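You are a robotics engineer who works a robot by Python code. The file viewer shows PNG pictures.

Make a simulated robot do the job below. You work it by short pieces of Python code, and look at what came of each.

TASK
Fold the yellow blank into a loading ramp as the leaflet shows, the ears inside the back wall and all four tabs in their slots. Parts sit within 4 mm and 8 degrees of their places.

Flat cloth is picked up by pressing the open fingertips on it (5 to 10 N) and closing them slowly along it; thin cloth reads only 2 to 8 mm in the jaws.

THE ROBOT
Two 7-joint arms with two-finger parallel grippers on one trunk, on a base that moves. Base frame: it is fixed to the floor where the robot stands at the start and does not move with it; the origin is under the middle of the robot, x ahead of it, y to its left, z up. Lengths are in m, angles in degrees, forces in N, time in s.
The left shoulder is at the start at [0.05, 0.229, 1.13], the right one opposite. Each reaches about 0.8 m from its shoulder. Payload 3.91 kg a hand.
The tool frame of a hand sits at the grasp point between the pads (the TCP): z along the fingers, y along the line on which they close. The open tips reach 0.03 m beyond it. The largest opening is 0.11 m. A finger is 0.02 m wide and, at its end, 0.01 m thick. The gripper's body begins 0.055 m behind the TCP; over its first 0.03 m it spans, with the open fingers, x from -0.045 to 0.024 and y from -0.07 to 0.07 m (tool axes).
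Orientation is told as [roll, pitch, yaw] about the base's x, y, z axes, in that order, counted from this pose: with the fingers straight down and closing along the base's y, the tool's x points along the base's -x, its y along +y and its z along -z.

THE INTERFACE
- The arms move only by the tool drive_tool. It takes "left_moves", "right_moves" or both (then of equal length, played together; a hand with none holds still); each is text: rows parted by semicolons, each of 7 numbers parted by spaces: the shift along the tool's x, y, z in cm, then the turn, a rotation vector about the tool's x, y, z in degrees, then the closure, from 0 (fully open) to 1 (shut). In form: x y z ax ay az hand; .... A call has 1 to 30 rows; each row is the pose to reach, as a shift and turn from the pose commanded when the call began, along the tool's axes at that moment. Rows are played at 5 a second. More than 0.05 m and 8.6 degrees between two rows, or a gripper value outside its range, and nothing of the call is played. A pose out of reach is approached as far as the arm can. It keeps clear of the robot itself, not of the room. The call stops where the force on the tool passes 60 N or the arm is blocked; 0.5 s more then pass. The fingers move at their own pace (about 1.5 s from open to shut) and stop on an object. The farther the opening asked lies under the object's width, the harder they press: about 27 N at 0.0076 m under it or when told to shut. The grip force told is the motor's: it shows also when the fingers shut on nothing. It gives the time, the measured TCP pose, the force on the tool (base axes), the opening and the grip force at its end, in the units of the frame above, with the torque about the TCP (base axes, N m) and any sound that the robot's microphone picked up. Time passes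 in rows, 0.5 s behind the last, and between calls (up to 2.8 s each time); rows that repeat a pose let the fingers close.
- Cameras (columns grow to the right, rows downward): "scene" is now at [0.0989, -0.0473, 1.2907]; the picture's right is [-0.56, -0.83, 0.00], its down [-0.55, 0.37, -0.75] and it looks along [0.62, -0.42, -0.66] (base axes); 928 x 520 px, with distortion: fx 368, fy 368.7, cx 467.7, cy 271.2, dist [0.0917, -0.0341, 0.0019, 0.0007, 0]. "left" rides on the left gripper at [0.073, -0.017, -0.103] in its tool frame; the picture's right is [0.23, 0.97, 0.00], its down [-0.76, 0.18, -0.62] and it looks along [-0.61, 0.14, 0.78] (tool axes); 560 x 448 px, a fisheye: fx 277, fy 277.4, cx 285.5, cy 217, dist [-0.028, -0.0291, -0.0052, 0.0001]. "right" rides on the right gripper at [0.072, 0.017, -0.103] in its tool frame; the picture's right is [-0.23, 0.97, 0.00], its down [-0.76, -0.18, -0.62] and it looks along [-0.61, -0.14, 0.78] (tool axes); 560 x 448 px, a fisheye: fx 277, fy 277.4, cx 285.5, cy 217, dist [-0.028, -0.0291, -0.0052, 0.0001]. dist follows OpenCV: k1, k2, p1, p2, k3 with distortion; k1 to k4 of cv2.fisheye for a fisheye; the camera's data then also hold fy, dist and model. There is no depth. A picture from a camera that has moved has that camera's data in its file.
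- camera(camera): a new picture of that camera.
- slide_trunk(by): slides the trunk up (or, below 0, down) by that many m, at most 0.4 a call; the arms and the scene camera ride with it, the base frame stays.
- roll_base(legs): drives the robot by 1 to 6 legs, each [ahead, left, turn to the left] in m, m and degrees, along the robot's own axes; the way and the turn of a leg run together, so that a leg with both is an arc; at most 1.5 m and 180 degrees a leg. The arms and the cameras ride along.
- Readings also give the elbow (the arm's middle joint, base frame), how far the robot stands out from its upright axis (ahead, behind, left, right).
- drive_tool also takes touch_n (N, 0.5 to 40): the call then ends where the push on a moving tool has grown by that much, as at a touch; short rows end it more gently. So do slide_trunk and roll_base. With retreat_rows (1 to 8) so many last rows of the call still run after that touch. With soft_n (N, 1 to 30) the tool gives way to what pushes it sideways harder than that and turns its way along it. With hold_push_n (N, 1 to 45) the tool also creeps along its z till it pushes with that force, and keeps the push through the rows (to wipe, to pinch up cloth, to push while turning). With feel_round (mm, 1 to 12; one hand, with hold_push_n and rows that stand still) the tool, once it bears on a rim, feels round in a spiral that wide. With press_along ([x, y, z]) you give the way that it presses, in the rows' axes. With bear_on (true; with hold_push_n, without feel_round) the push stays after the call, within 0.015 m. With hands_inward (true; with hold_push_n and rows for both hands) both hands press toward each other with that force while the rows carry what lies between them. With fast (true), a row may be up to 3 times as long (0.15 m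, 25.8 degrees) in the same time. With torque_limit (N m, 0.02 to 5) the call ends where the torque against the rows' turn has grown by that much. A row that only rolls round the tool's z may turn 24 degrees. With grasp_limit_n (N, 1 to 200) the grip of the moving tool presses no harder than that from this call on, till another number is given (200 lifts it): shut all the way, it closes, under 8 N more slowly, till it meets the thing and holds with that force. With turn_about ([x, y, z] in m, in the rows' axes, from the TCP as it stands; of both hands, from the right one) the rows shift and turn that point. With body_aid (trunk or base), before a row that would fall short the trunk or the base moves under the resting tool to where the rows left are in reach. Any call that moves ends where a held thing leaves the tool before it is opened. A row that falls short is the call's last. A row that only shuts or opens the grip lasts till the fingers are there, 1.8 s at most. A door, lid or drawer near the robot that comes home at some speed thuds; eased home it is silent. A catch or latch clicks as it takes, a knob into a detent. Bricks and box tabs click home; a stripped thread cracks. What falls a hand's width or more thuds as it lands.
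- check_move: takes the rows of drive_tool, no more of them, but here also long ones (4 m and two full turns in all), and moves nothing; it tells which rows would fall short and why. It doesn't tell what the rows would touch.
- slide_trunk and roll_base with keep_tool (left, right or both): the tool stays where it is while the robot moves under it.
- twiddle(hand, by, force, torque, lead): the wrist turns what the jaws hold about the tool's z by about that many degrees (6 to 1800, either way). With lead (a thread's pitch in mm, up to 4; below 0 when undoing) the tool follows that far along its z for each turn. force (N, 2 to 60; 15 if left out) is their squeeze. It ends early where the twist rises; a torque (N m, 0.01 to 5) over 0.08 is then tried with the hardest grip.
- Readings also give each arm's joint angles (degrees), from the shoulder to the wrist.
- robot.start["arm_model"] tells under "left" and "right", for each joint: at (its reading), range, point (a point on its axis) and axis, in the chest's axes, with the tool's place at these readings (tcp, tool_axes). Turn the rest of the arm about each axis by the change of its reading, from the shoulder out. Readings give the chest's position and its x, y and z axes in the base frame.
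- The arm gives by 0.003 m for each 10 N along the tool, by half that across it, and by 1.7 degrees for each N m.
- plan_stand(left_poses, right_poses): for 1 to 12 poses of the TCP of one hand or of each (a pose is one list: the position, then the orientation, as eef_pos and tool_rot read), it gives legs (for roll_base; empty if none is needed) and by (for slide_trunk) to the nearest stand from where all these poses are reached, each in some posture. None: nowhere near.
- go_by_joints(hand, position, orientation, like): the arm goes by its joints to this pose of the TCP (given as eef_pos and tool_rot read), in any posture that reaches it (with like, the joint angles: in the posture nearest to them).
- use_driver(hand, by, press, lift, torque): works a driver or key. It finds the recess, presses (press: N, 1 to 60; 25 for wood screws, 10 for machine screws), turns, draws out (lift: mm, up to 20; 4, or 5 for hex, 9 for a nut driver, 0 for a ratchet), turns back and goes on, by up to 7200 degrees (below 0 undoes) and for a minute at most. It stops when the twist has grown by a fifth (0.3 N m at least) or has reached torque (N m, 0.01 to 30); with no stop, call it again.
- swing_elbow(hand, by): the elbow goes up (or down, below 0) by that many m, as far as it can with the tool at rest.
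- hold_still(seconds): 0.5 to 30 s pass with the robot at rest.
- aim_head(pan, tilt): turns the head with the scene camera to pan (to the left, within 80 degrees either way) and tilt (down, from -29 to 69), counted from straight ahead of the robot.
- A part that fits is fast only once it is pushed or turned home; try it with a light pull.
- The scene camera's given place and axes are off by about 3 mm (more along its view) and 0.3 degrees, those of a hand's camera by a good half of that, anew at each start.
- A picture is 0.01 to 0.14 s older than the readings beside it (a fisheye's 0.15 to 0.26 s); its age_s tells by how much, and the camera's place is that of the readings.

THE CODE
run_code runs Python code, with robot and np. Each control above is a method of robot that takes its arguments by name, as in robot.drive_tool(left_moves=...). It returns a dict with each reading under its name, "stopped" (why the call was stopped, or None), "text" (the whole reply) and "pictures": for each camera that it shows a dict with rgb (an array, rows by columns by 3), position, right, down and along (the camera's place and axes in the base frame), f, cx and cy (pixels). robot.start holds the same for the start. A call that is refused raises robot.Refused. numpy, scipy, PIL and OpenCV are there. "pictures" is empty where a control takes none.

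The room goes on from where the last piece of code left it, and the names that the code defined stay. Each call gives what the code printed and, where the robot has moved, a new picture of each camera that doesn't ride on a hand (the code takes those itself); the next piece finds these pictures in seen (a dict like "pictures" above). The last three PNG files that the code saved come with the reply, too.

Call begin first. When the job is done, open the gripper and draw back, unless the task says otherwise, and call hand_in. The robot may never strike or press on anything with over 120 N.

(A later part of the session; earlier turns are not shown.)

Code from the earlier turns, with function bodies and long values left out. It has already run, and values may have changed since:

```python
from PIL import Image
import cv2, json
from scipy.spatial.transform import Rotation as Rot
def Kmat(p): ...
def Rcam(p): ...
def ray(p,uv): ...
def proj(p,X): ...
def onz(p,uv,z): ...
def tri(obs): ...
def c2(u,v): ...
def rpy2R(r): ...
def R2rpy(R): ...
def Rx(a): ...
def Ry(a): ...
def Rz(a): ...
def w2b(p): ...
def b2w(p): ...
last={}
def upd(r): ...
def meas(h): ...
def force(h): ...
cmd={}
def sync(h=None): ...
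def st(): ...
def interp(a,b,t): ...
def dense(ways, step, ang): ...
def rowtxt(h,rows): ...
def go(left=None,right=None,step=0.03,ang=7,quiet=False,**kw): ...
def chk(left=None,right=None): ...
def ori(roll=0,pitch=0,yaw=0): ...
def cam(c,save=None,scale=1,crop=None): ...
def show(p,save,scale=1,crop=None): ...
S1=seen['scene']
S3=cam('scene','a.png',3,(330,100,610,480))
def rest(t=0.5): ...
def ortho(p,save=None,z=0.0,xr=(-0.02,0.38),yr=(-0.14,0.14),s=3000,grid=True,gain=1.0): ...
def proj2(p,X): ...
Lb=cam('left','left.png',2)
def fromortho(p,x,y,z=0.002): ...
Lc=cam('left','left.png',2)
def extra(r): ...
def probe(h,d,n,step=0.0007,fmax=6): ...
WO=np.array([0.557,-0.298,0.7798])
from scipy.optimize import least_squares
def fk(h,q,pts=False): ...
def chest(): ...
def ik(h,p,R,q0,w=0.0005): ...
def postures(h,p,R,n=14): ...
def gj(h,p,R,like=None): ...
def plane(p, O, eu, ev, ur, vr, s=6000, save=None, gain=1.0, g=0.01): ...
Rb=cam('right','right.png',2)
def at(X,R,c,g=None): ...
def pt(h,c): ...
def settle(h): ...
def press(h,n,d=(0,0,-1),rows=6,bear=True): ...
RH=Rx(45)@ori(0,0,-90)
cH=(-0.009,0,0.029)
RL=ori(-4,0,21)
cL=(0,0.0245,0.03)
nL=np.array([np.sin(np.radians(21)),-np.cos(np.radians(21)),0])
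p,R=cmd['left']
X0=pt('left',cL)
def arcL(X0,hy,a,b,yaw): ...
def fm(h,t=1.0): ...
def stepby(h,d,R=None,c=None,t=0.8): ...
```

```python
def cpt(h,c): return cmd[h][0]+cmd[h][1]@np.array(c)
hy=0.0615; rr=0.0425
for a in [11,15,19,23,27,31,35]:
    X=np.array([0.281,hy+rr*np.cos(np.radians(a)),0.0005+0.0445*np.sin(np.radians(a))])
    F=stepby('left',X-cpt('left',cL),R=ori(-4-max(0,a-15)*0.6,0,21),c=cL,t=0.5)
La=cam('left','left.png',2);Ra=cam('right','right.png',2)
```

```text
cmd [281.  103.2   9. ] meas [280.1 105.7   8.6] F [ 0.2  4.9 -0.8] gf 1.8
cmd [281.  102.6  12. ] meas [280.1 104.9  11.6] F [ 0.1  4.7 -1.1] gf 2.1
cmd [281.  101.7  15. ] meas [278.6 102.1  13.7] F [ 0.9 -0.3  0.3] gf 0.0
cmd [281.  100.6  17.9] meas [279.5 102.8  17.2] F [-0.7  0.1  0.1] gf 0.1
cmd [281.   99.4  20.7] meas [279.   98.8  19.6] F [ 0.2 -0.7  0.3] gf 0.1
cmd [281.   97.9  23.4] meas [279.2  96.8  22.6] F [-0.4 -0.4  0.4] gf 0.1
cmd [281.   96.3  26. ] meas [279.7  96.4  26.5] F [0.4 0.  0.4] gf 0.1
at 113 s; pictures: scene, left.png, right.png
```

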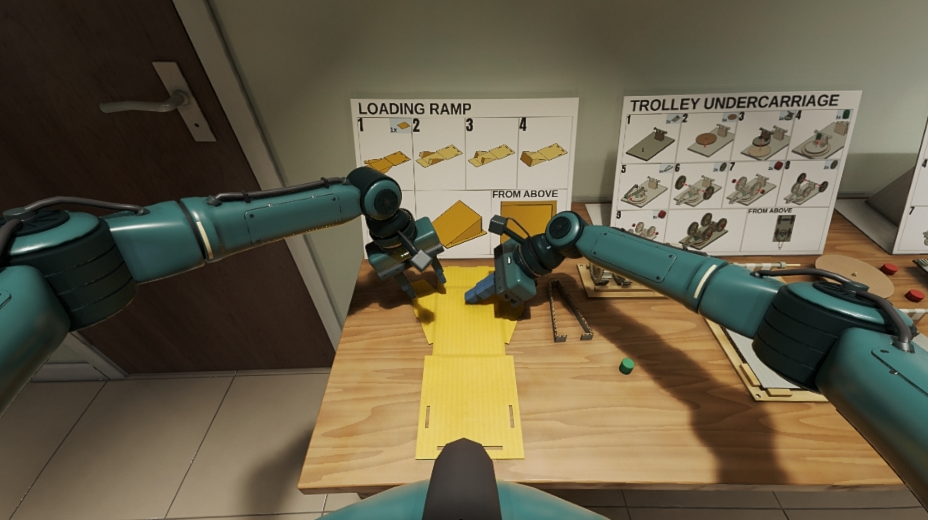

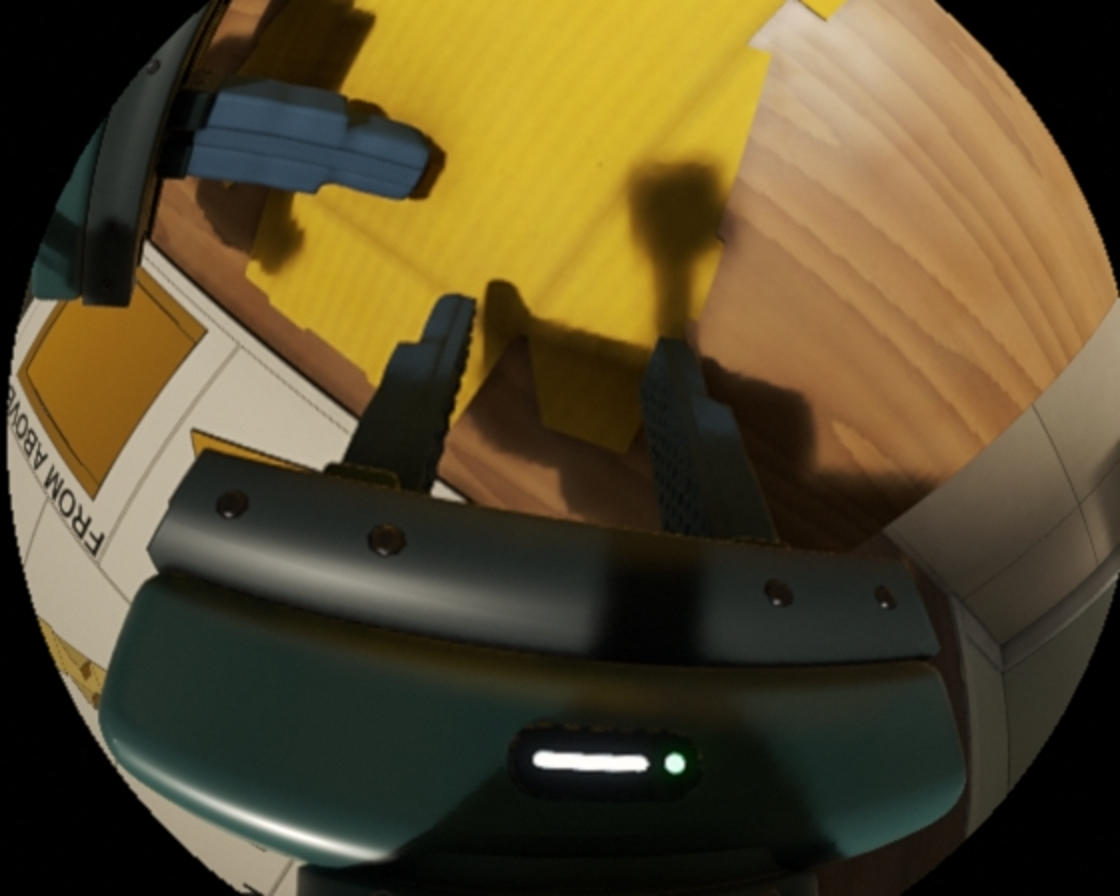

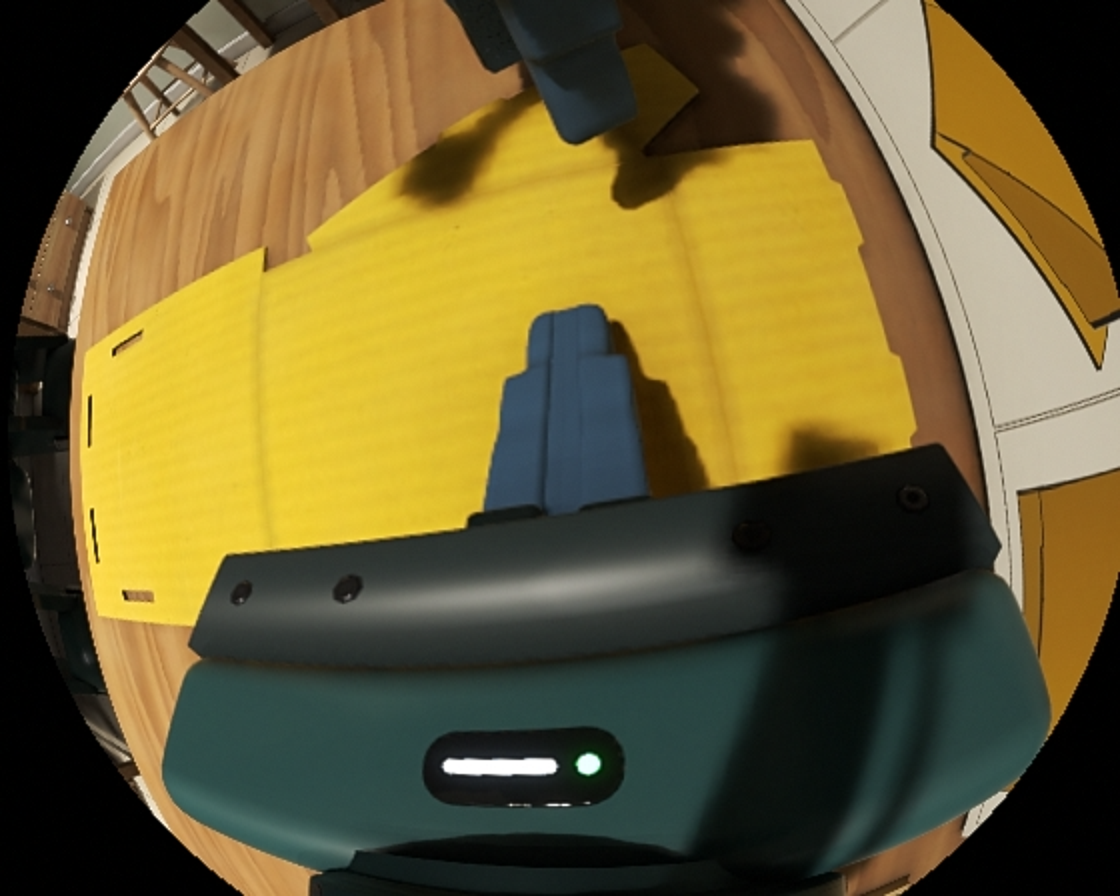

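```python
r=press('right',24);print(force('right'))
RL=ori(-3.5,0,21)
def catch(h,X,R,c,d,fpre=8,zc=0.0004,maxn=16):
    d=np.array(d,float);X=np.array(X,float)
    go(**{h:[at([X[0],X[1],0.006],R,c),at([X[0],X[1],zc],R,c)]},quiet=True,step=0.02)
    F=stepby(h,[0,0,0],c=c,t=0.5)
    for i in range(maxn):
        F=stepby(h,d*0.0012,c=c,t=0.5)
        if -F@d>fpre: break
    return F
go(left=at([0.283,0.112,0.026],RL,cL),quiet=True)
F=catch('left',[0.283,0.111],RL,cL,[0,-1,0])
Xc=cpt('left',cL);Xm=pt('left',cL)
hy=Xm[1]-0.0445; rr=Xc[1]-hy
ways=[at([Xc[0],hy+rr*np.cos(np.radians(a)),Xc[2]+rr*np.sin(np.radians(a))],ori(-3.5-a*0.3,0,21),cL) for a in np.arange(3.5,50,3.5)]
if F[1]>7 and F[2]<4:
    go(left=ways);print(pt('left',cL))
La=cam('left','left.png',2);Ra=cam('right','right.png',2)
```

```text
[-0.2813  0.2255 22.8   ]
cmd [283.  111.    0.4] meas [280.2 110.2   1.6] F [ 0.5 -0.3 -0.4] gf 0.2
cmd [283.  109.8   0.4] meas [280.4 110.    1.5] F [0.  1.6 1.8] gf 0.8
cmd [283.  108.6   0.4] meas [279.1 108.    0.6] F [0.4 2.1 2.2] gf 0.2
cmd [283.  107.4   0.4] meas [281.4 108.2   1.1] F [-0.1  2.3  1.4] gf 0.6
cmd [283.  106.2   0.4] meas [281.5 106.1   1. ] F [-0.9  2.6  1. ] gf 0.8
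cmd [283.  105.    0.4] meas [282.1 106.6  -0.3] F [-0.1  2.6  2.4] gf 0.6
cmd [283.  103.8   0.4] meas [282.1 106.2  -0.4] F [0.7 3.9 2.5] gf 1.3
cmd [283.  102.6   0.4] meas [281.2 105.2   0.2] F [-0.7  4.7  2.9] gf 2.0
cmd [283.  101.4   0.4] meas [281.2 105.    0.2] F [-0.1  6.7  2.4] gf 2.7
cmd [283.  100.2   0.4] meas [281.5 104.8   1.6] F [-0.4  7.2  3.2] gf 3.9
cmd [283.   99.    0.4] meas [281.6 104.6   1.6] F [-0.5  9.7  3. ] gf 4.5
left p [286.2  71.9  65.4] rpy [-18.2   0.   20.7] F [-0.3 -0.4  0.3] w 0.0489 gf 0.1 cmd-meas [1.8 0.8 0.5]
right p [279.8 -21.1  30.7] rpy [  1.   46.7 -89.5] F [ 0.4  1.1 23.4] w 0.0 gf 21.2 cmd-meas [-0.2 -0.3  0. ]
[0.2812 0.0849 0.0292]
at 131 s; pictures: scene, left.png, right.png
```

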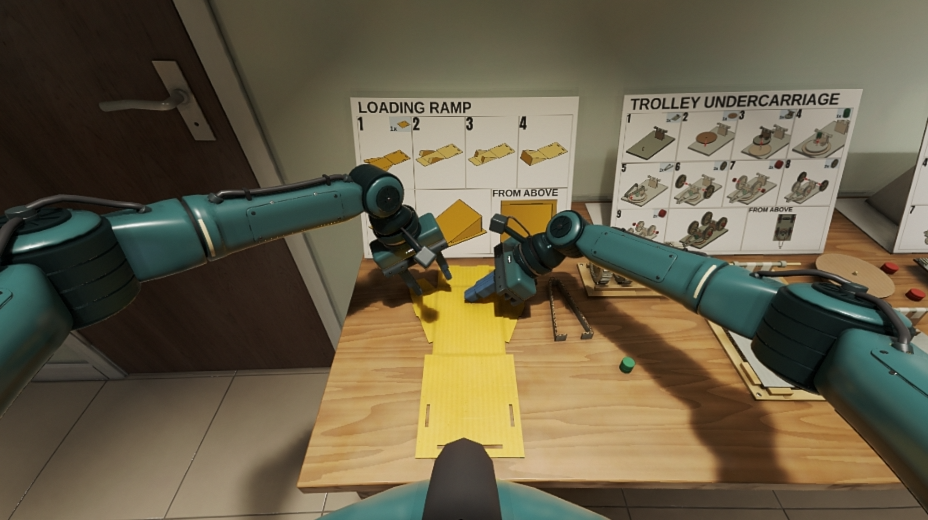

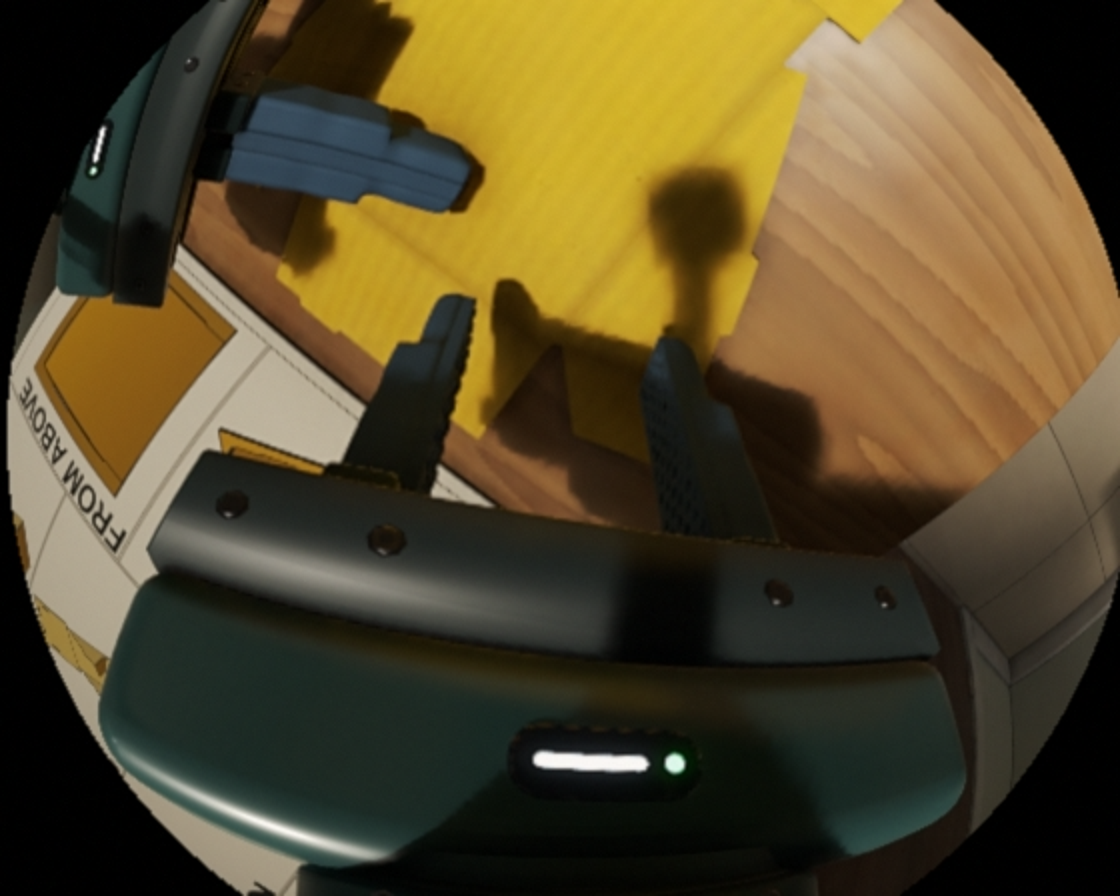

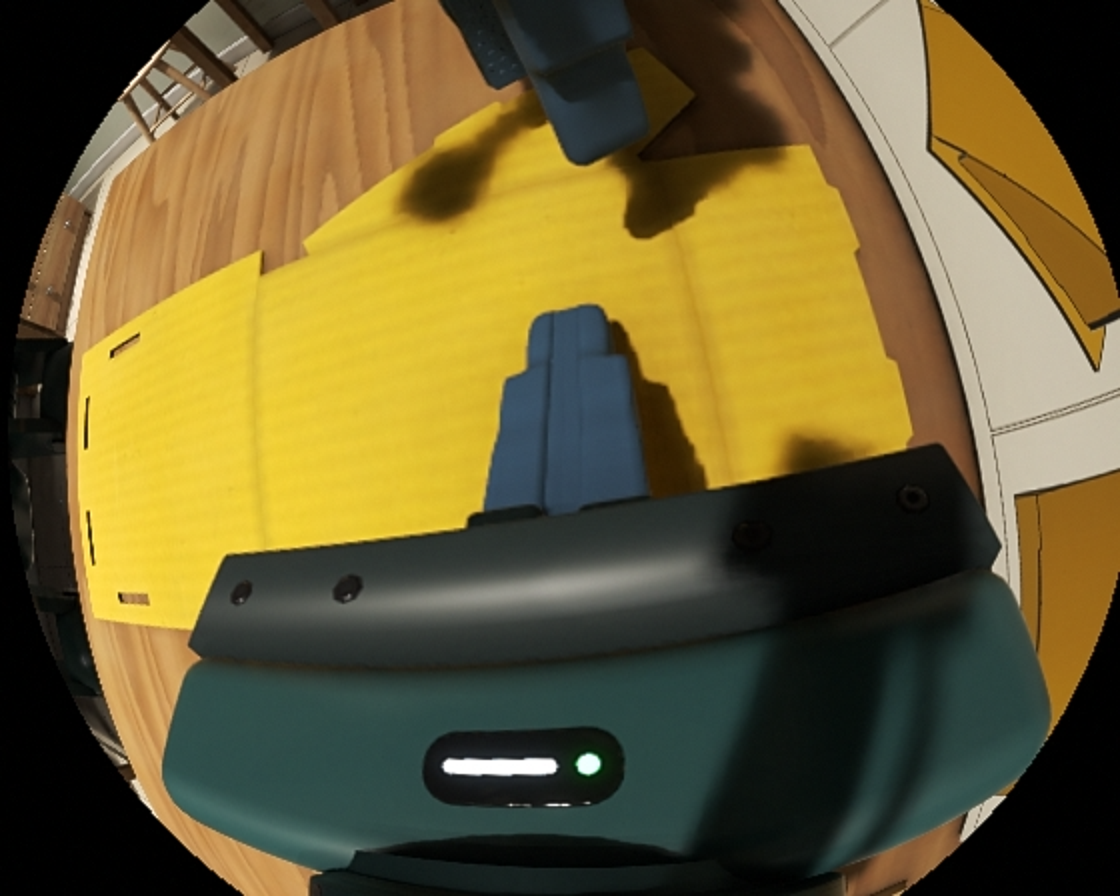

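```python
from scipy.ndimage import map_coordinates, gaussian_filter1d
# half outline in the deck frame (mm), y>0
VN=['b0','b1','n0','n1','w0','t0','t1','t2','t3','w1','e0','e1','e2','n2','k0','u0','u1','u2','u3','s0','s1','s2','s3','q0','q1','q2','q3']
V0=dict(b0=(-153.5,71),b1=(0,71),n0=(0,59.3),n1=(24.5,59.3),w0=(22.5,66.5),t0=(78.5,88.5),t1=(78.5,91.5),t2=(102.5,101.5),t3=(105,99.5),w1=(130,108),e0=(162,116),e1=(174,87),e2=(148,62),n2=(148,59.3),k0=(207.5,59.3),
 u0=(207.5,43),u1=(210.3,42),u2=(210.3,19),u3=(207.5,18),s0=(-114.5,57),s1=(-114.5,62),s2=(-83,62),s3=(-83,57),q0=(-143,16),q1=(-143,44),q2=(-137.7,44),q3=(-137.7,16))
# edges (panel, a, b), material lies to the right-hand side going a->b for y>0
ED=[('base','b0m','b0'),('base','b0','b1'),('base','b1','n0'),('deck','n0','n1'),('side','n1','w0'),('side','w0','t0'),('side','t1','t2'),('side','t3','w1'),('ear','w1','e0'),('ear','e0','e1'),('ear','e1','e2'),
 ('back','n2','k0'),('back','k0','u0'),('back','u1','u2'),('back','u3','u3m'),
 ('base','s1','s0'),('base','s2','s1'),('base','s3','s2'),('base','s0','s3'),('base','q1','q0'),('base','q2','q1'),('base','q3','q2'),('base','q0','q3')]
T=2.5; HY=59.3; HB=152.0
def rotab(P,o,ax,a): return (P-o)@Rot.from_rotvec(np.array(ax,float)/np.linalg.norm(ax)*np.radians(a)).as_matrix().T+o
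def place(panel,P,sg,S,V=None):
    # P: n x 3 in flat coordinates (mm; z from the mid-plane), y>0; sg=+1 left, -1 right; S: state
    V=V or V0; P=np.array(P,float).reshape(-1,3); k='L' if sg>0 else 'R'
    if panel=='ear':
        a=np.array([*V['e2'],0.]);b=np.array([*V['w1'],0.]); P=rotab(P,a,a-b,S.get('e'+k,0))
    if panel in('ear','side'): P=rotab(P,np.array([0,HY,0.]),[1,0,0],S.get('s'+k,0))
    P=P*[1,sg,1]
    if panel=='back': P=rotab(P,np.array([HB,0,0.]),[0,-1,0],S.get('b',0))
    if panel!='base': P=rotab(P,np.zeros(3),[0,-1,0],S.get('d',0))
    return (P@Rz(S['yaw']).T+[S['x'],S['y'],T/2])/1000
def vv(V,n): return np.array([V[n[:-1]][0],0.]) if n.endswith('m') else np.array(V[n],float)
CAL={c:np.zeros(6) for c in['left','right','scene']}
def cname(p): 
    if p['model']!='fisheye': return 'scene'
    return p['_c']
def corr(p,cal=None):
    cal=(cal or CAL)[cname(p)]; R=Rcam(p); q=dict(p)
    q['position']=p['position']+R@cal[:3]/1000; R2=R@Rot.from_rotvec(np.radians(cal[3:])).as_matrix()
    q['right'],q['down'],q['along']=R2.T; return q
def cam(c,save=None,scale=1,crop=None):
    p=robot.camera(camera=c)['pictures'][c]; p['_c']=c
    if save: show(p,save,scale,crop)
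    return p
Lb['_c']=Lc['_c']=La['_c']='left';Rb['_c']=Ra['_c']='right'
def yel(p):
    if '_y' not in p:
        a=p['rgb'].astype(float); p['_y']=(a[...,1]-a[...,2])/(a[...,0]+6)
    return p['_y']
def epts(V,S,e,sg,ts,z=T/2):
    a=vv(V,e[1]);b=vv(V,e[2]);P=a+np.outer(ts,b-a);return place(e[0],np.c_[P,np.full(len(ts),z)],sg,S,V)
def detect(p,V,S,rng=4,cal=None,edges=None):
    q=corr(p,cal);Y=yel(p);out=[];G=p['rgb'][...,:2].astype(float).mean(2)
    for e in (edges or ED):
        a=vv(V,e[1]);b=vv(V,e[2]);L=np.linalg.norm(b-a);n=max(1,int(L/4));ts=(np.arange(n)+1)/(n+1)
        d=(b-a)/L;nin=np.array([d[1],-d[0]])
        for sg in(1,-1):
            P=a+np.outer(ts,b-a)
            u=proj2(q,w2b(epts(V,S,e,sg,ts)));u2=proj2(q,w2b(place(e[0],np.c_[P+d*.5,np.full(n,T/2)],sg,S,V)));u3=proj2(q,w2b(place(e[0],np.c_[P+nin*.5,np.full(n,T/2)],sg,S,V)))
            for i in range(n):
                t=u2[i]-u[i];t/=np.linalg.norm(t);nn=np.array([t[1],-t[0]]);nn*=np.sign(nn@(u3[i]-u[i]))
                s=np.arange(-rng-2,rng+2.01,0.25);xy=u[i]+np.outer(s,nn)
                if xy.min()<2 or xy[:,0].max()>Y.shape[1]-3 or xy[:,1].max()>Y.shape[0]-3: continue
                y=np.mean([map_coordinates(Y,(xy+t*k)[:,::-1].T,order=1) for k in(-1,0,1)],0)
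                l=np.mean([map_coordinates(G,(xy+t*k)[:,::-1].T,order=1) for k in(-1,0,1)],0)
                g=gaussian_filter1d(y,2,order=1);j=8+np.argmax(g[8:-8])
                if y[j+8]>0.55 and 0.08<y[j-8]<0.5 and y[j+8]-y[j-8]>0.2 and l.min()>25:
                    gl=gaussian_filter1d(l,2,order=1);j2=j-5+np.argmax(gl[j-5:j+6])
                    out.append((e,sg,ts[i],xy[j2] if gl[j2]>1.2 else xy[j],nn))
    return out
def resid(p,obs,V,S,cal=None):
    q=corr(p,cal);grp={}
    for i,o in enumerate(obs): grp.setdefault((o[0],o[1]),[]).append(i)
    X=np.zeros((len(obs),3))
    for (e,sg),ii in grp.items(): X[ii]=epts(V,S,e,sg,np.array([obs[i][2] for i in ii]))
    if not len(obs): return np.zeros(0)
    return ((proj2(q,w2b(X))-np.array([o[3] for o in obs]))*np.array([o[4] for o in obs])).sum(1)
def overlay(p,S,save,scale=2,crop=None,V=None,gain=1.0,both=False):
    V=V or V0;q=corr(p);im=p['rgb']
    if gain!=1: im=np.clip(255*(im/255.)**(1/gain),0,255).astype(np.uint8)
    x0,y0=(crop[:2] if crop else (0,0))
    if crop: im=im[crop[1]:crop[3],crop[0]:crop[2]]
    im=cv2.resize(im,None,fx=scale,fy=scale,interpolation=cv2.INTER_CUBIC)
    if S is not None:
      for e in ED+[('side','t0','t1'),('side','t2','t3'),('back','u0','u1'),('back','u2','u3'),('side','w1','e2'),('deck','n1','n2')]:
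        for sg in(1,-1):
          for z in ([T/2,-T/2] if both else [T/2]):
            n=max(2,int(np.linalg.norm(vv(V,e[1])-vv(V,e[2]))/3))
            u=(proj2(q,w2b(epts(V,S,e,sg,np.linspace(0,1,n),z)))+0.5-[x0,y0])*scale-0.5
            for a in u: 
                if np.abs(a).max()<1e4: cv2.circle(im,(int(round(a[0])),int(round(a[1]))),1,(255,0,0) if z>0 else (0,0,255),-1)
    if save: Image.fromarray(im).save(save)
    return im
Sa=dict(x=163.5,y=0.5,yaw=0.75);Sb=dict(x=164,y=-3,yaw=0.2,sL=4)
Sn=cam('scene')
pics=[(Lb,0),(Lc,0),(Rb,0),(S3,0),(S1,0),(La,1),(Ra,1),(Sn,1)]
fv=['b0','b1','w0','t0','t1','t2','t3','w1','e0','e1','e2','n0','n1','n2','k0','u0','u1','u2','u3','s0','s1','s2','s3','q0','q1','q2','q3']
def unpack(x):
    cal={c:x[6*i:6*i+6] for i,c in enumerate(['left','right','scene'])}
    SS=[dict(x=x[18],y=x[19],yaw=x[20]),dict(x=x[21],y=x[22],yaw=x[23],sL=x[24])]
    V=dict(V0)
    for i,n in enumerate(fv): V[n]=(V0[n][0]+x[25+2*i],V0[n][1]+x[26+2*i])
    return cal,SS,V
x=np.r_[np.zeros(18),163.5,0.5,0.75,164,-3,0.2,4,np.zeros(2*len(fv))]
import time;t0=time.time()
for rng in(6,3,2):
    cal,SS,V=unpack(x);OB=[detect(p,V,SS[k],rng if p['model']=='fisheye' else min(rng,3),cal) for p,k in pics]
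    def f(x):
        cal,SS,V=unpack(x)
        return np.r_[np.concatenate([resid(p,o,V,SS[k],cal) for (p,k),o in zip(pics,OB)]),x[:18]/np.array([2,2,2,.2,.2,.2]*2+[3,3,4,.3,.3,.3]),x[25:]/(0.3 if rng==6 else 1.0)]
    s=least_squares(f,x,loss='soft_l1',f_scale=0.7,max_nfev=5);x=s.x
    print(rng,[len(o) for o in OB],np.median(np.abs(s.fun)),time.time()-t0)
cal,SS,V=unpack(x);print(cal,SS);print({k:np.round(v,1).tolist() for k,v in V.items()})
CAL=cal
overlay(Ra,SS[1],'a.png',V=V);overlay(La,SS[1],'b.png',V=V);overlay(Lb,SS[0],'c.png',V=V);
```

```text
6 [5, 5, 12, 1, 0, 11, 4, 3] 0.17021914627298806 1.6817898750305176
3 [19, 6, 23, 10, 0, 14, 4, 1] 0.7223102494906252 2.6896708011627197
2 [17, 7, 37, 7, 13, 14, 4, 1] 1.2499999999999774 3.768787145614624
{'left': array([ 0.6592, -1.099 , -0.0659,  0.3528,  0.4657, -0.0128]), 'right': array([-0.3291,  1.5528,  0.3064, -0.7403, -0.1181, -0.16  ]), 'scene': array([ 0.0776, -0.0849,  0.0761,  0.2167,  0.2067, -0.0213])} [{'x': np.float64(164.4825162659779), 'y': np.float64(-0.18173022201994116), 'yaw': np.float64(-0.39611717748943764)}, {'x': np.float64(164.30226209165815), 'y': np.float64(-0.8832088718167195), 'yaw': np.float64(-0.3883342597413237), 'sL': np.float64(3.959864337841148)}]
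{'b0': [-153.4, 71.1], 'b1': [0.0, 71.3], 'n0': [-0.0, 59.4], 'n1': [24.5, 59.4], 'w0': [22.6, 66.4], 't0': [78.5, 88.6], 't1': [78.5, 91.5], 't2': [102.5, 101.6], 't3': [105.0, 99.5], 'w1': [130.0, 108.0], 'e0': [162.0, 116.0], 'e1': [174.0, 87.0], 'e2': [148.0, 62.0], 'n2': [148.0, 59.3], 'k0': [207.5, 59.3], 'u0': [207.5, 43.0], 'u1': [210.3, 42.0], 'u2': [210.3, 19.0], 'u3': [207.5, 18.0], 's0': [-114.5, 57.0], 's1': [-114.5, 62.0], 's2': [-83.0, 62.0], 's3': [-83.0, 57.0], 'q0': [-143.0, 16.0], 'q1': [-143.0, 44.0], 'q2': [-137.6, 44.0], 'q3': [-137.7, 16.0]}
at 131 s; pictures: a.png, b.png, c.png
```

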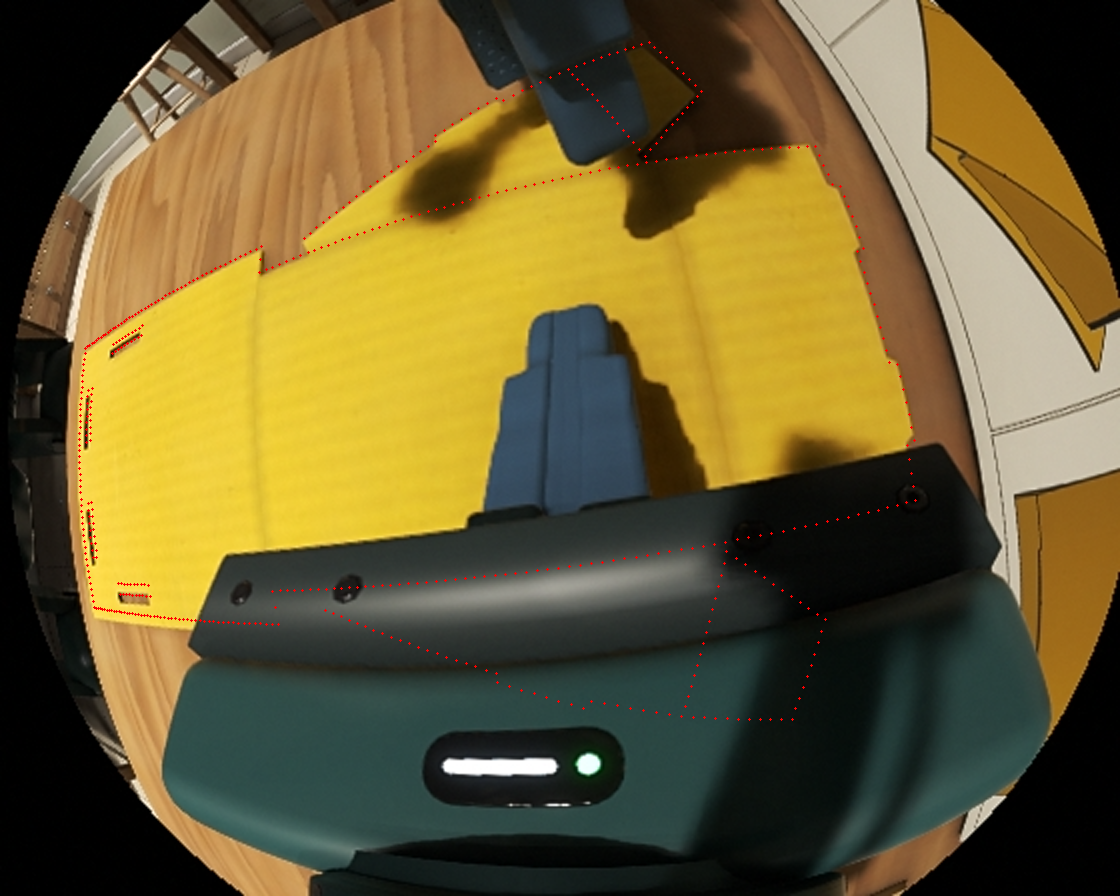

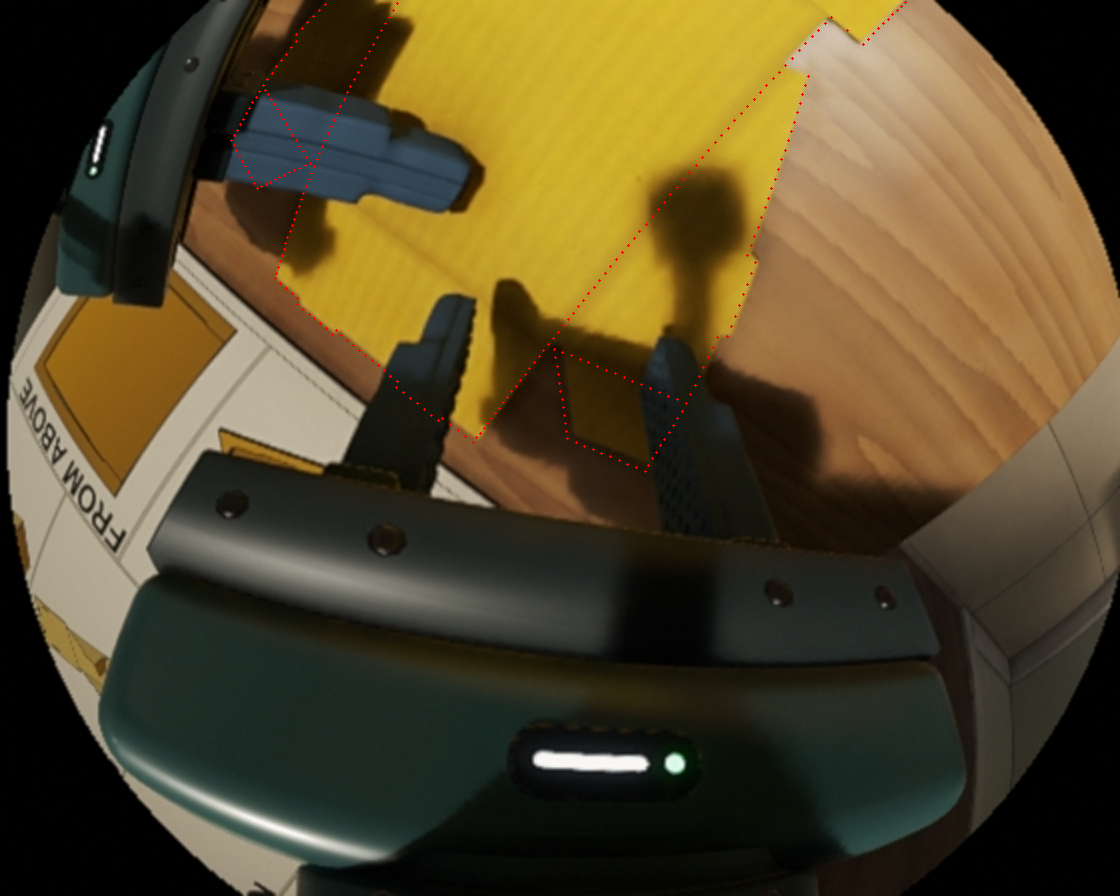

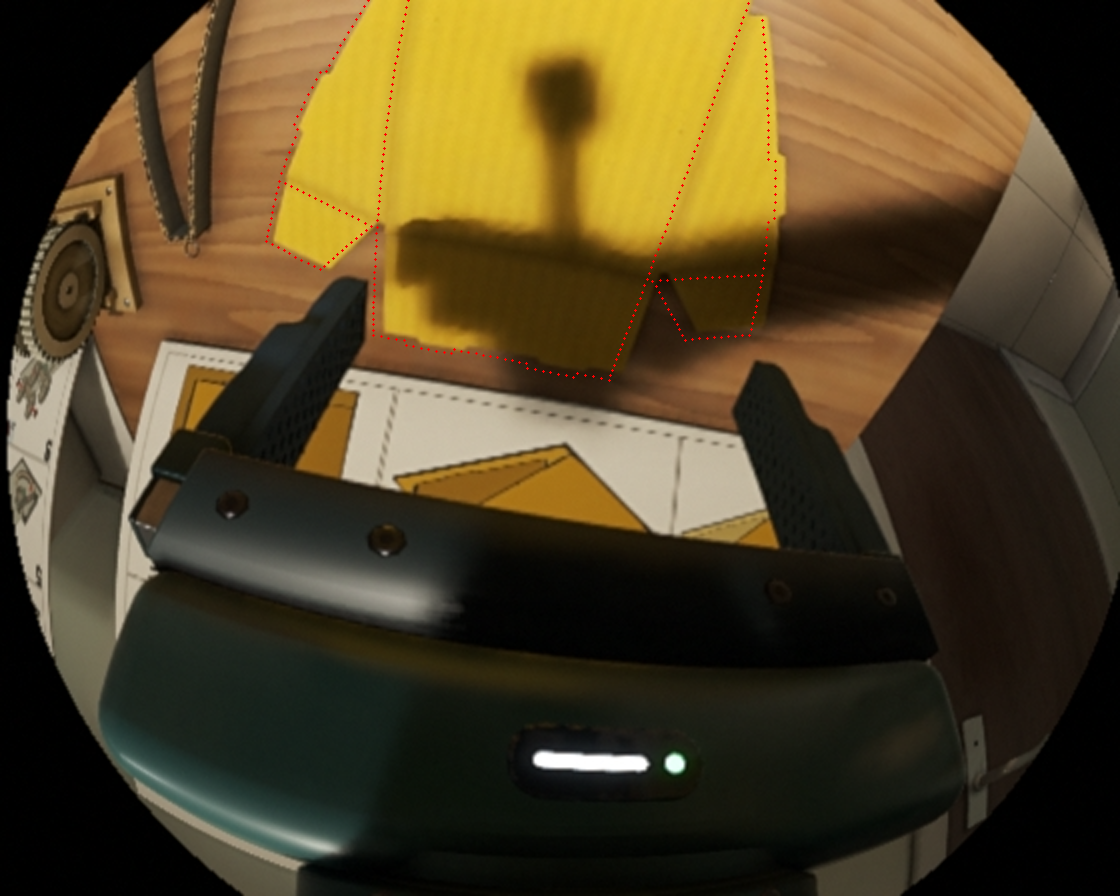

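```python
for p,pts in [(Lb,[(240,60),(260,140),(450,100),(300,190)]),(Ra,[(200,140),(150,70)]),(S3,[(470,380),(560,400)]),(La,[(280,40),(450,100)])]:
    print([(p['rgb'][v,u].tolist(),round(float(yel(p)[v-1:v+2,u-1:u+2].mean()),2)) for u,v in pts])
print(np.round(yel(Lb)[60,380:396],2));print(Lb['rgb'][60,380:396].T)
```

```text
[([219, 185, 42], 0.63), ([68, 47, 9], 0.53), ([109, 70, 42], 0.25), ([45, 29, 15], 0.27)]
[([227, 195, 47], 0.64), ([177, 129, 74], 0.3)]
[([229, 200, 92], 0.46), ([200, 168, 116], 0.25)]
[([205, 174, 44], 0.61), ([168, 129, 87], 0.24)]
[0.61 0.6  0.6  0.6  0.6  0.6  0.56 0.5  0.44 0.36 0.3  0.29 0.29 0.28
 0.28 0.28]
[[221 223 224 225 225 224 225 218 191 172 171 172 172 174 174 175]
 [188 190 191 191 192 190 190 181 151 129 126 127 127 128 126 126]
 [ 50  52  52  52  53  53  60  68  64  65  73  76  76  77  75  75]]
at 131 s; pictures: none, as the robot has not moved
```

```python
def detect(p,V,S,rng=4,cal=None,edges=None):
    q=corr(p,cal);Y=yel(p);out=[];G=p['rgb'].astype(float)@np.array([.3,.59,.11]);M=12
    for e in (edges or ED):
        a=vv(V,e[1]);b=vv(V,e[2]);L=np.linalg.norm(b-a);n=max(1,int(L/4));ts=(np.arange(n)+1)/(n+1)
        d=(b-a)/L;nin=np.array([d[1],-d[0]])
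        for sg in(1,-1):
            P=a+np.outer(ts,b-a)
            u=proj2(q,w2b(epts(V,S,e,sg,ts)));u2=proj2(q,w2b(place(e[0],np.c_[P+d*.5,np.full(n,T/2)],sg,S,V)));u3=proj2(q,w2b(place(e[0],np.c_[P+nin*.5,np.full(n,T/2)],sg,S,V)))
            for i in range(n):
                t=u2[i]-u[i];t/=np.linalg.norm(t);nn=np.array([t[1],-t[0]]);nn*=np.sign(nn@(u3[i]-u[i]))
                s=np.arange(-rng-3,rng+3.01,0.25);xy=u[i]+np.outer(s,nn)
                if xy.min()<2 or xy[:,0].max()>Y.shape[1]-3 or xy[:,1].max()>Y.shape[0]-3: continue
                y=np.mean([map_coordinates(Y,(xy+t*k)[:,::-1].T,order=1) for k in(-1,0,1)],0)
                l=np.mean([map_coordinates(G,(xy+t*k)[:,::-1].T,order=1) for k in(-1,0,1)],0)
                g=gaussian_filter1d(y,3,order=1);j=M+np.argmax(g[M:-M])
                if y[j+M]>0.4 and 0.02<y[j-M]<0.5 and y[j+M]-y[j-M]>0.13 and l.min()>15:
                    gl=gaussian_filter1d(np.log(l),2,order=1);j2=j-6+np.argmax(gl[j-6:j+9])
                    if gl[j2]>0.012: out.append((e,sg,ts[i],xy[j2],nn))
    return out
x=np.r_[np.zeros(18),163.5,0.5,0.75,164,-2,0.2,4,np.zeros(2*len(fv))]
for it,rng in enumerate((7,4,3,2)):
    cal,SS,V=unpack(x);OB=[detect(p,V,SS[k],rng if p['model']=='fisheye' else min(rng,3),cal) for p,k in pics]
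    def f(x):
        cal,SS,V=unpack(x)
        return np.r_[np.concatenate([resid(p,o,V,SS[k],cal) for (p,k),o in zip(pics,OB)]),x[:18]/np.array([2,2,2,.2,.2,.2]*2+[3,3,4,.3,.3,.3]),x[25:]/(0.1 if it==0 else 1.0)]
    s=least_squares(f,x,loss='soft_l1',f_scale=0.7,max_nfev=12);x=s.x
    print(rng,[len(o) for o in OB],np.median(np.abs(s.fun)))
cal,SS,V=unpack(x);print(cal,SS);print({k:np.round(v,1).tolist() for k,v in V.items()})
print([np.round(np.median(np.abs(resid(p,o,V,SS[k],cal))),2) for (p,k),o in zip(pics,OB)])
CAL=cal
overlay(Ra,SS[1],'a.png',V=V);overlay(La,SS[1],'b.png',V=V);overlay(Lb,SS[0],'c.png',V=V);
```

```text
7 [136, 132, 195, 215, 193, 85, 153, 156] 0.22879212949201239
4 [138, 136, 191, 216, 197, 90, 163, 154] 0.1381884427468687
3 [138, 135, 191, 216, 195, 91, 176, 156] 0.06186492250080194
2 [135, 135, 188, 213, 193, 90, 184, 154] 0.044134932739195096
{'left': array([ 1.8968,  1.0763,  0.8197,  0.0825,  0.3609, -0.0757]), 'right': array([ 0.7541, -1.5279,  0.7505, -0.6235,  0.1288, -0.1408]), 'scene': array([ 0.2398, -2.1063,  5.3127,  0.025 , -0.0441, -0.1915])} [{'x': np.float64(164.92194255654599), 'y': np.float64(1.7748824172652242), 'yaw': np.float64(0.9260482636527638)}, {'x': np.float64(165.7559412294652), 'y': np.float64(-0.05248062806301407), 'yaw': np.float64(0.3092142014762141), 'sL': np.float64(0.6823683370846938)}]
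{'b0': [-153.3, 71.9], 'b1': [1.4, 72.0], 'n0': [1.0, 59.8], 'n1': [25.0, 59.8], 'w0': [22.9, 66.8], 't0': [78.3, 89.1], 't1': [78.2, 92.6], 't2': [102.3, 102.3], 't3': [104.8, 100.2], 'w1': [129.4, 109.3], 'e0': [162.2, 117.5], 'e1': [174.0, 87.2], 'e2': [147.1, 63.4], 'n2': [148.0, 59.9], 'k0': [207.2, 60.0], 'u0': [207.3, 43.0], 'u1': [210.5, 42.0], 'u2': [210.5, 19.0], 'u3': [207.3, 18.0], 's0': [-114.6, 57.4], 's1': [-114.6, 62.2], 's2': [-83.1, 62.1], 's3': [-83.1, 57.4], 'q0': [-142.9, 16.1], 'q1': [-143.0, 43.8], 'q2': [-137.6, 43.8], 'q3': [-137.9, 16.1]}
[np.float64(0.24), np.float64(0.02), np.float64(0.26), np.float64(0.01), np.float64(0.01), np.float64(0.23), np.float64(0.02), np.float64(0.02)]
at 131 s; pictures: a.png, b.png, c.png
```

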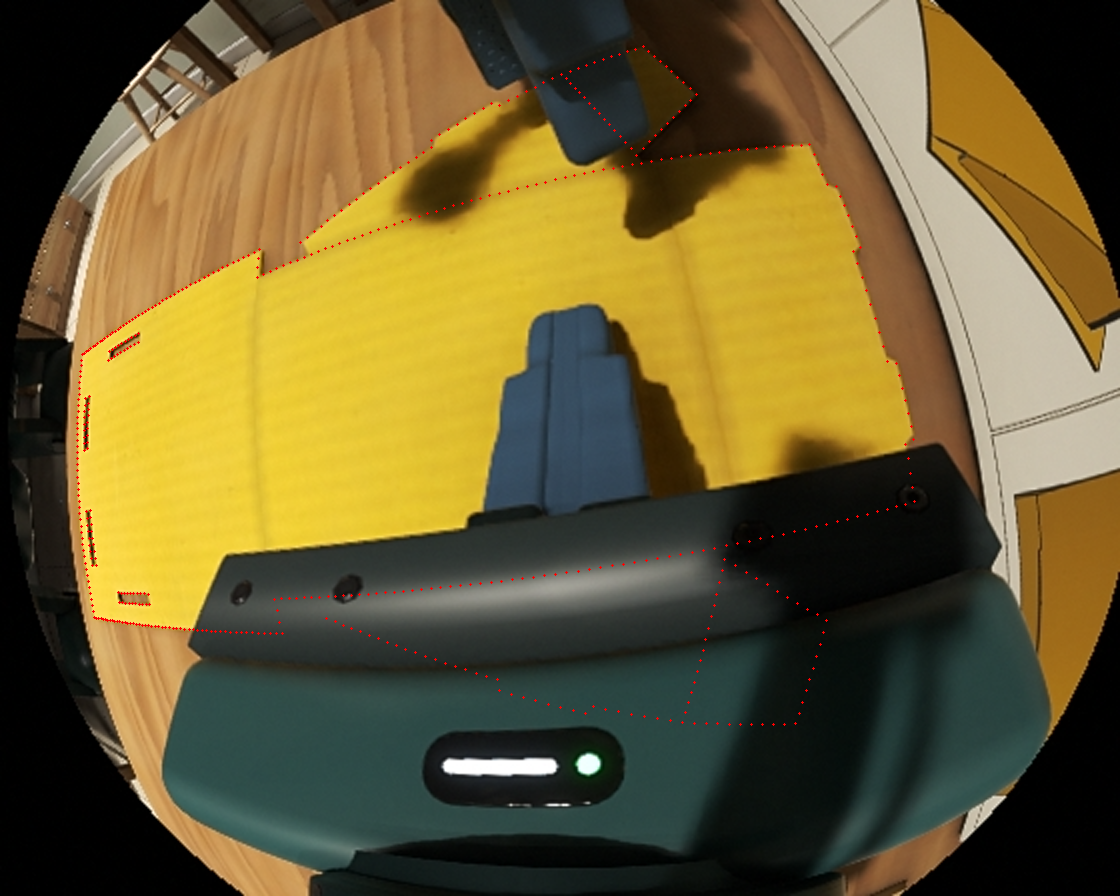

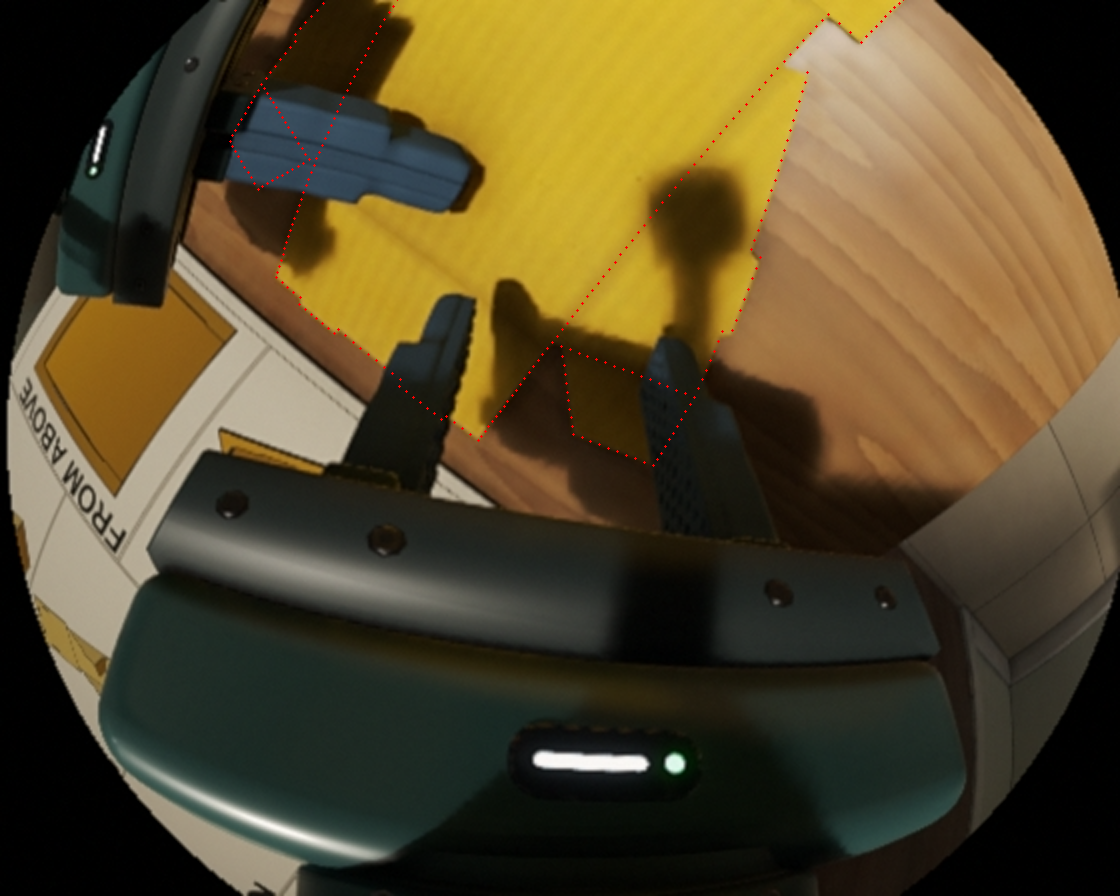

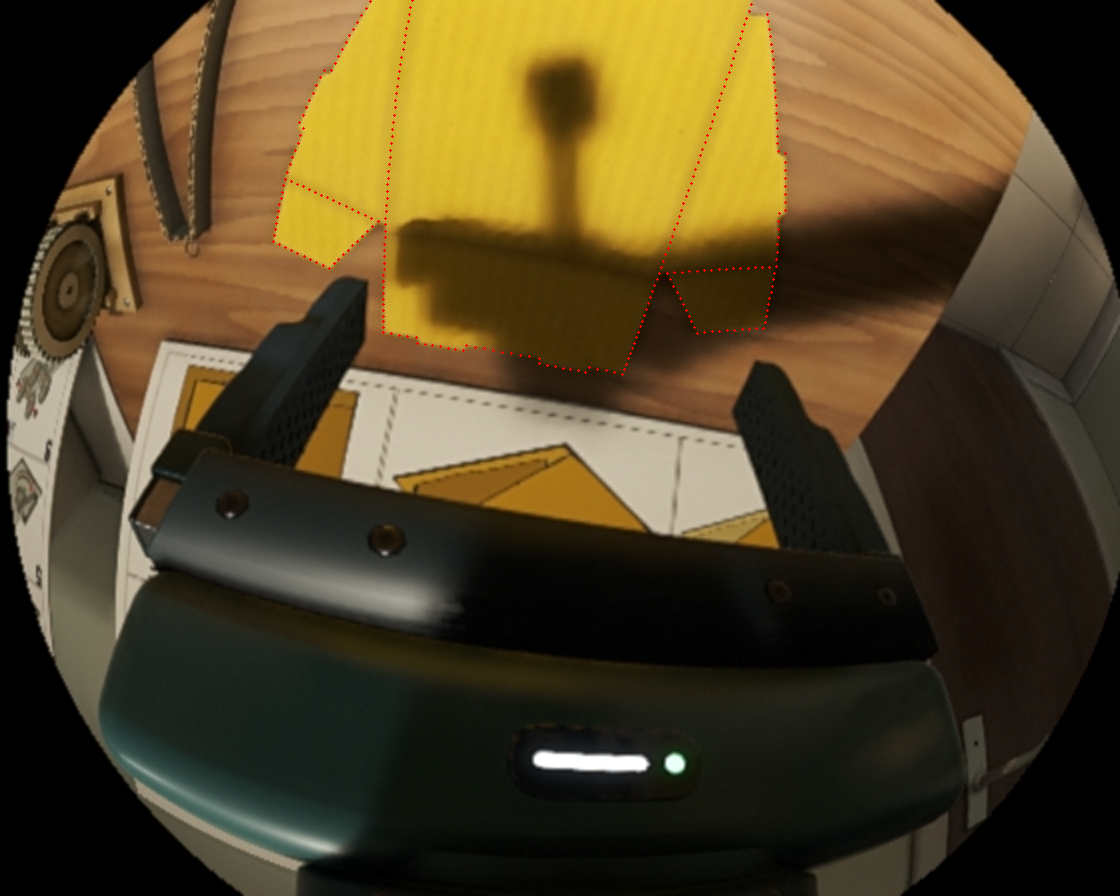

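```python
V0={k:tuple(float(a) for a in v) for k,v in V.items()}; HY=59.8
def fit(ps,S,keys,rngs=(6,3,2),edges=None,pr=True):
    S=dict(S)
    for rng in rngs:
        OB=[detect(p,V0,S,rng,edges=edges) for p in ps]
        def f(x):
            S2=dict(S);S2.update(zip(keys,x))
            return np.r_[np.concatenate([resid(p,o,V0,S2) for p,o in zip(ps,OB)]),(x-x0)*0.02]
        x0=np.array([S.get(k,0.) for k in keys],float)
        s=least_squares(f,x0,loss='soft_l1',f_scale=0.6,max_nfev=20);S.update(zip(keys,[float(a) for a in s.x]))
    if pr: print({k:round(v,1) for k,v in S.items()},[len(o) for o in OB],round(float(np.mean(np.abs(s.fun))),2))
    return S
S={k:float(v) for k,v in SS[1].items()}
settle('left')
go(left=[(cmd['left'][0]+[0,0.03,0.05],),([0.15,0.25,0.16],ori(0,0,0),1.0)],quiet=True)
sync('right')
go(right=(cmd['right'][0]+[0,0,0.02],),quiet=True);settle('right')
go(right=at([0.17,-0.03,0.10],RH,cH,0.1),quiet=True)
r=upd(robot.roll_base(legs=[[0,0.08,0]]));print(extra(r),r['stopped']);rest(1.0);sync();st()
Sn=cam('scene');q=corr(Sn)
for uv in [(355,486),(385,300),(362,440),(700,486)]: print(b2w(onz(q,uv,WO[2])))
```

```text
[] None
left p [152.  331.3 158.1] rpy [-0.4  0.3  0.2] F [ 0.  -0.1  0.7] w 0.0001 gf 21.3 cmd-meas [0. 0. 0.]
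right p [171.8  35.8 125.6] rpy [  0.1  45.  -89.7] F [-0.1 -0.   0. ] w 0.0992 gf 0.1 cmd-meas [0. 0. 0.]
[-0.0172  0.2223  0.    ]
[0.2846 0.2355 0.    ]
[0.0368 0.2254 0.    ]
[-0.0131 -0.2048  0.    ]
at 139 s; pictures: scene
```

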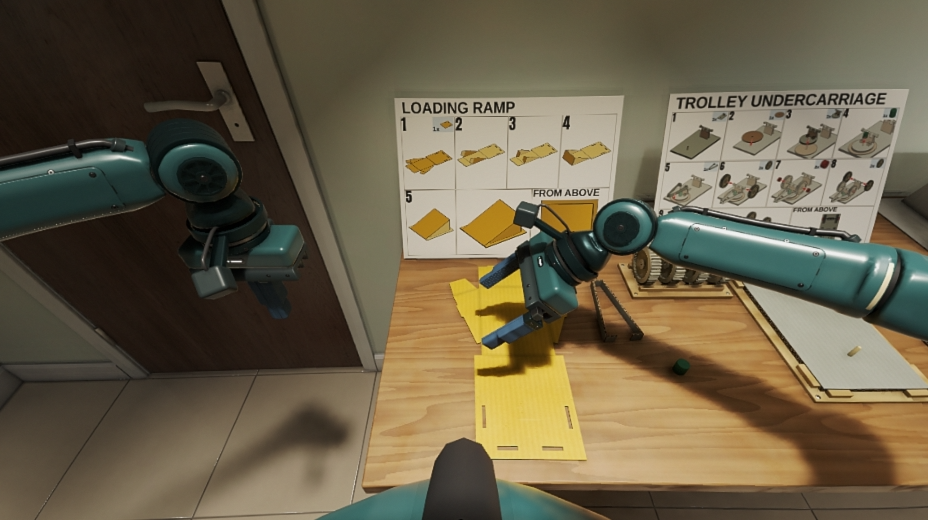

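```python
cH=(-0.010,0,0.030)
S=fit([Sn],S,['x','y','yaw'])
go(right=at([0.185,0.0,0.03],RH,cH),quiet=True);settle('right')
go(right=at([0.185,0.0,0.008],RH,cH),quiet=True)
go(right=at([0.185,0.0,-0.004],RH,cH),step=0.002,touch_n=3,quiet=True)
r=press('right',7,bear=False);st()
def drag(h,d,n=7,step=0.008):
    a=cmd[h][1].T@np.array([0,0,-1.])
    go(**{h:(cmd[h][0]+np.array(d),)},step=step,hold_push_n=n,press_along=[float(x) for x in a],quiet=True);sync(h);print(force(h))
drag('right',[-0.006,0.04,0])
Ra=cam('right');Sn=cam('scene')
S['y']+=38;S['x']-=6
S=fit([Ra,Sn],S,['x','y','yaw'],rngs=(10,5,2));overlay(Ra,S,'a.png');
```

```text
{'x': 165.4, 'y': 0.1, 'yaw': 0.3, 'sL': 0.7} [149] 0.16
>> ["stopped in row 5 (right hand): the force on the tool changed by as much as was asked; the commanded pose now lies on the row's line, as far along as the tool got"]
STOPPED stopped in row 5 (right hand): the force on the tool changed by as much as was asked; the commanded pose now lies on the row's line, as far along as the tool got
left p [151.5 331.3 158.2] rpy [-0.4  0.2  0.2] F [-0.4 -0.2 -0.4] w 0.0001 gf 21.5 cmd-meas [ 0.4 -0.1 -0.1]
right p [184.6 -15.6  30.8] rpy [  0.   45.3 -90.1] F [-1.2 -1.4  7.6] w 0.0993 gf 0.1 cmd-meas [0. 0. 0.]
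[-0.6436 -2.9319  6.9   ]
{'x': 161.8, 'y': 36.8, 'yaw': -0.7, 'sL': 0.7} [212, 166] 0.35
at 145 s; pictures: scene, a.png
```

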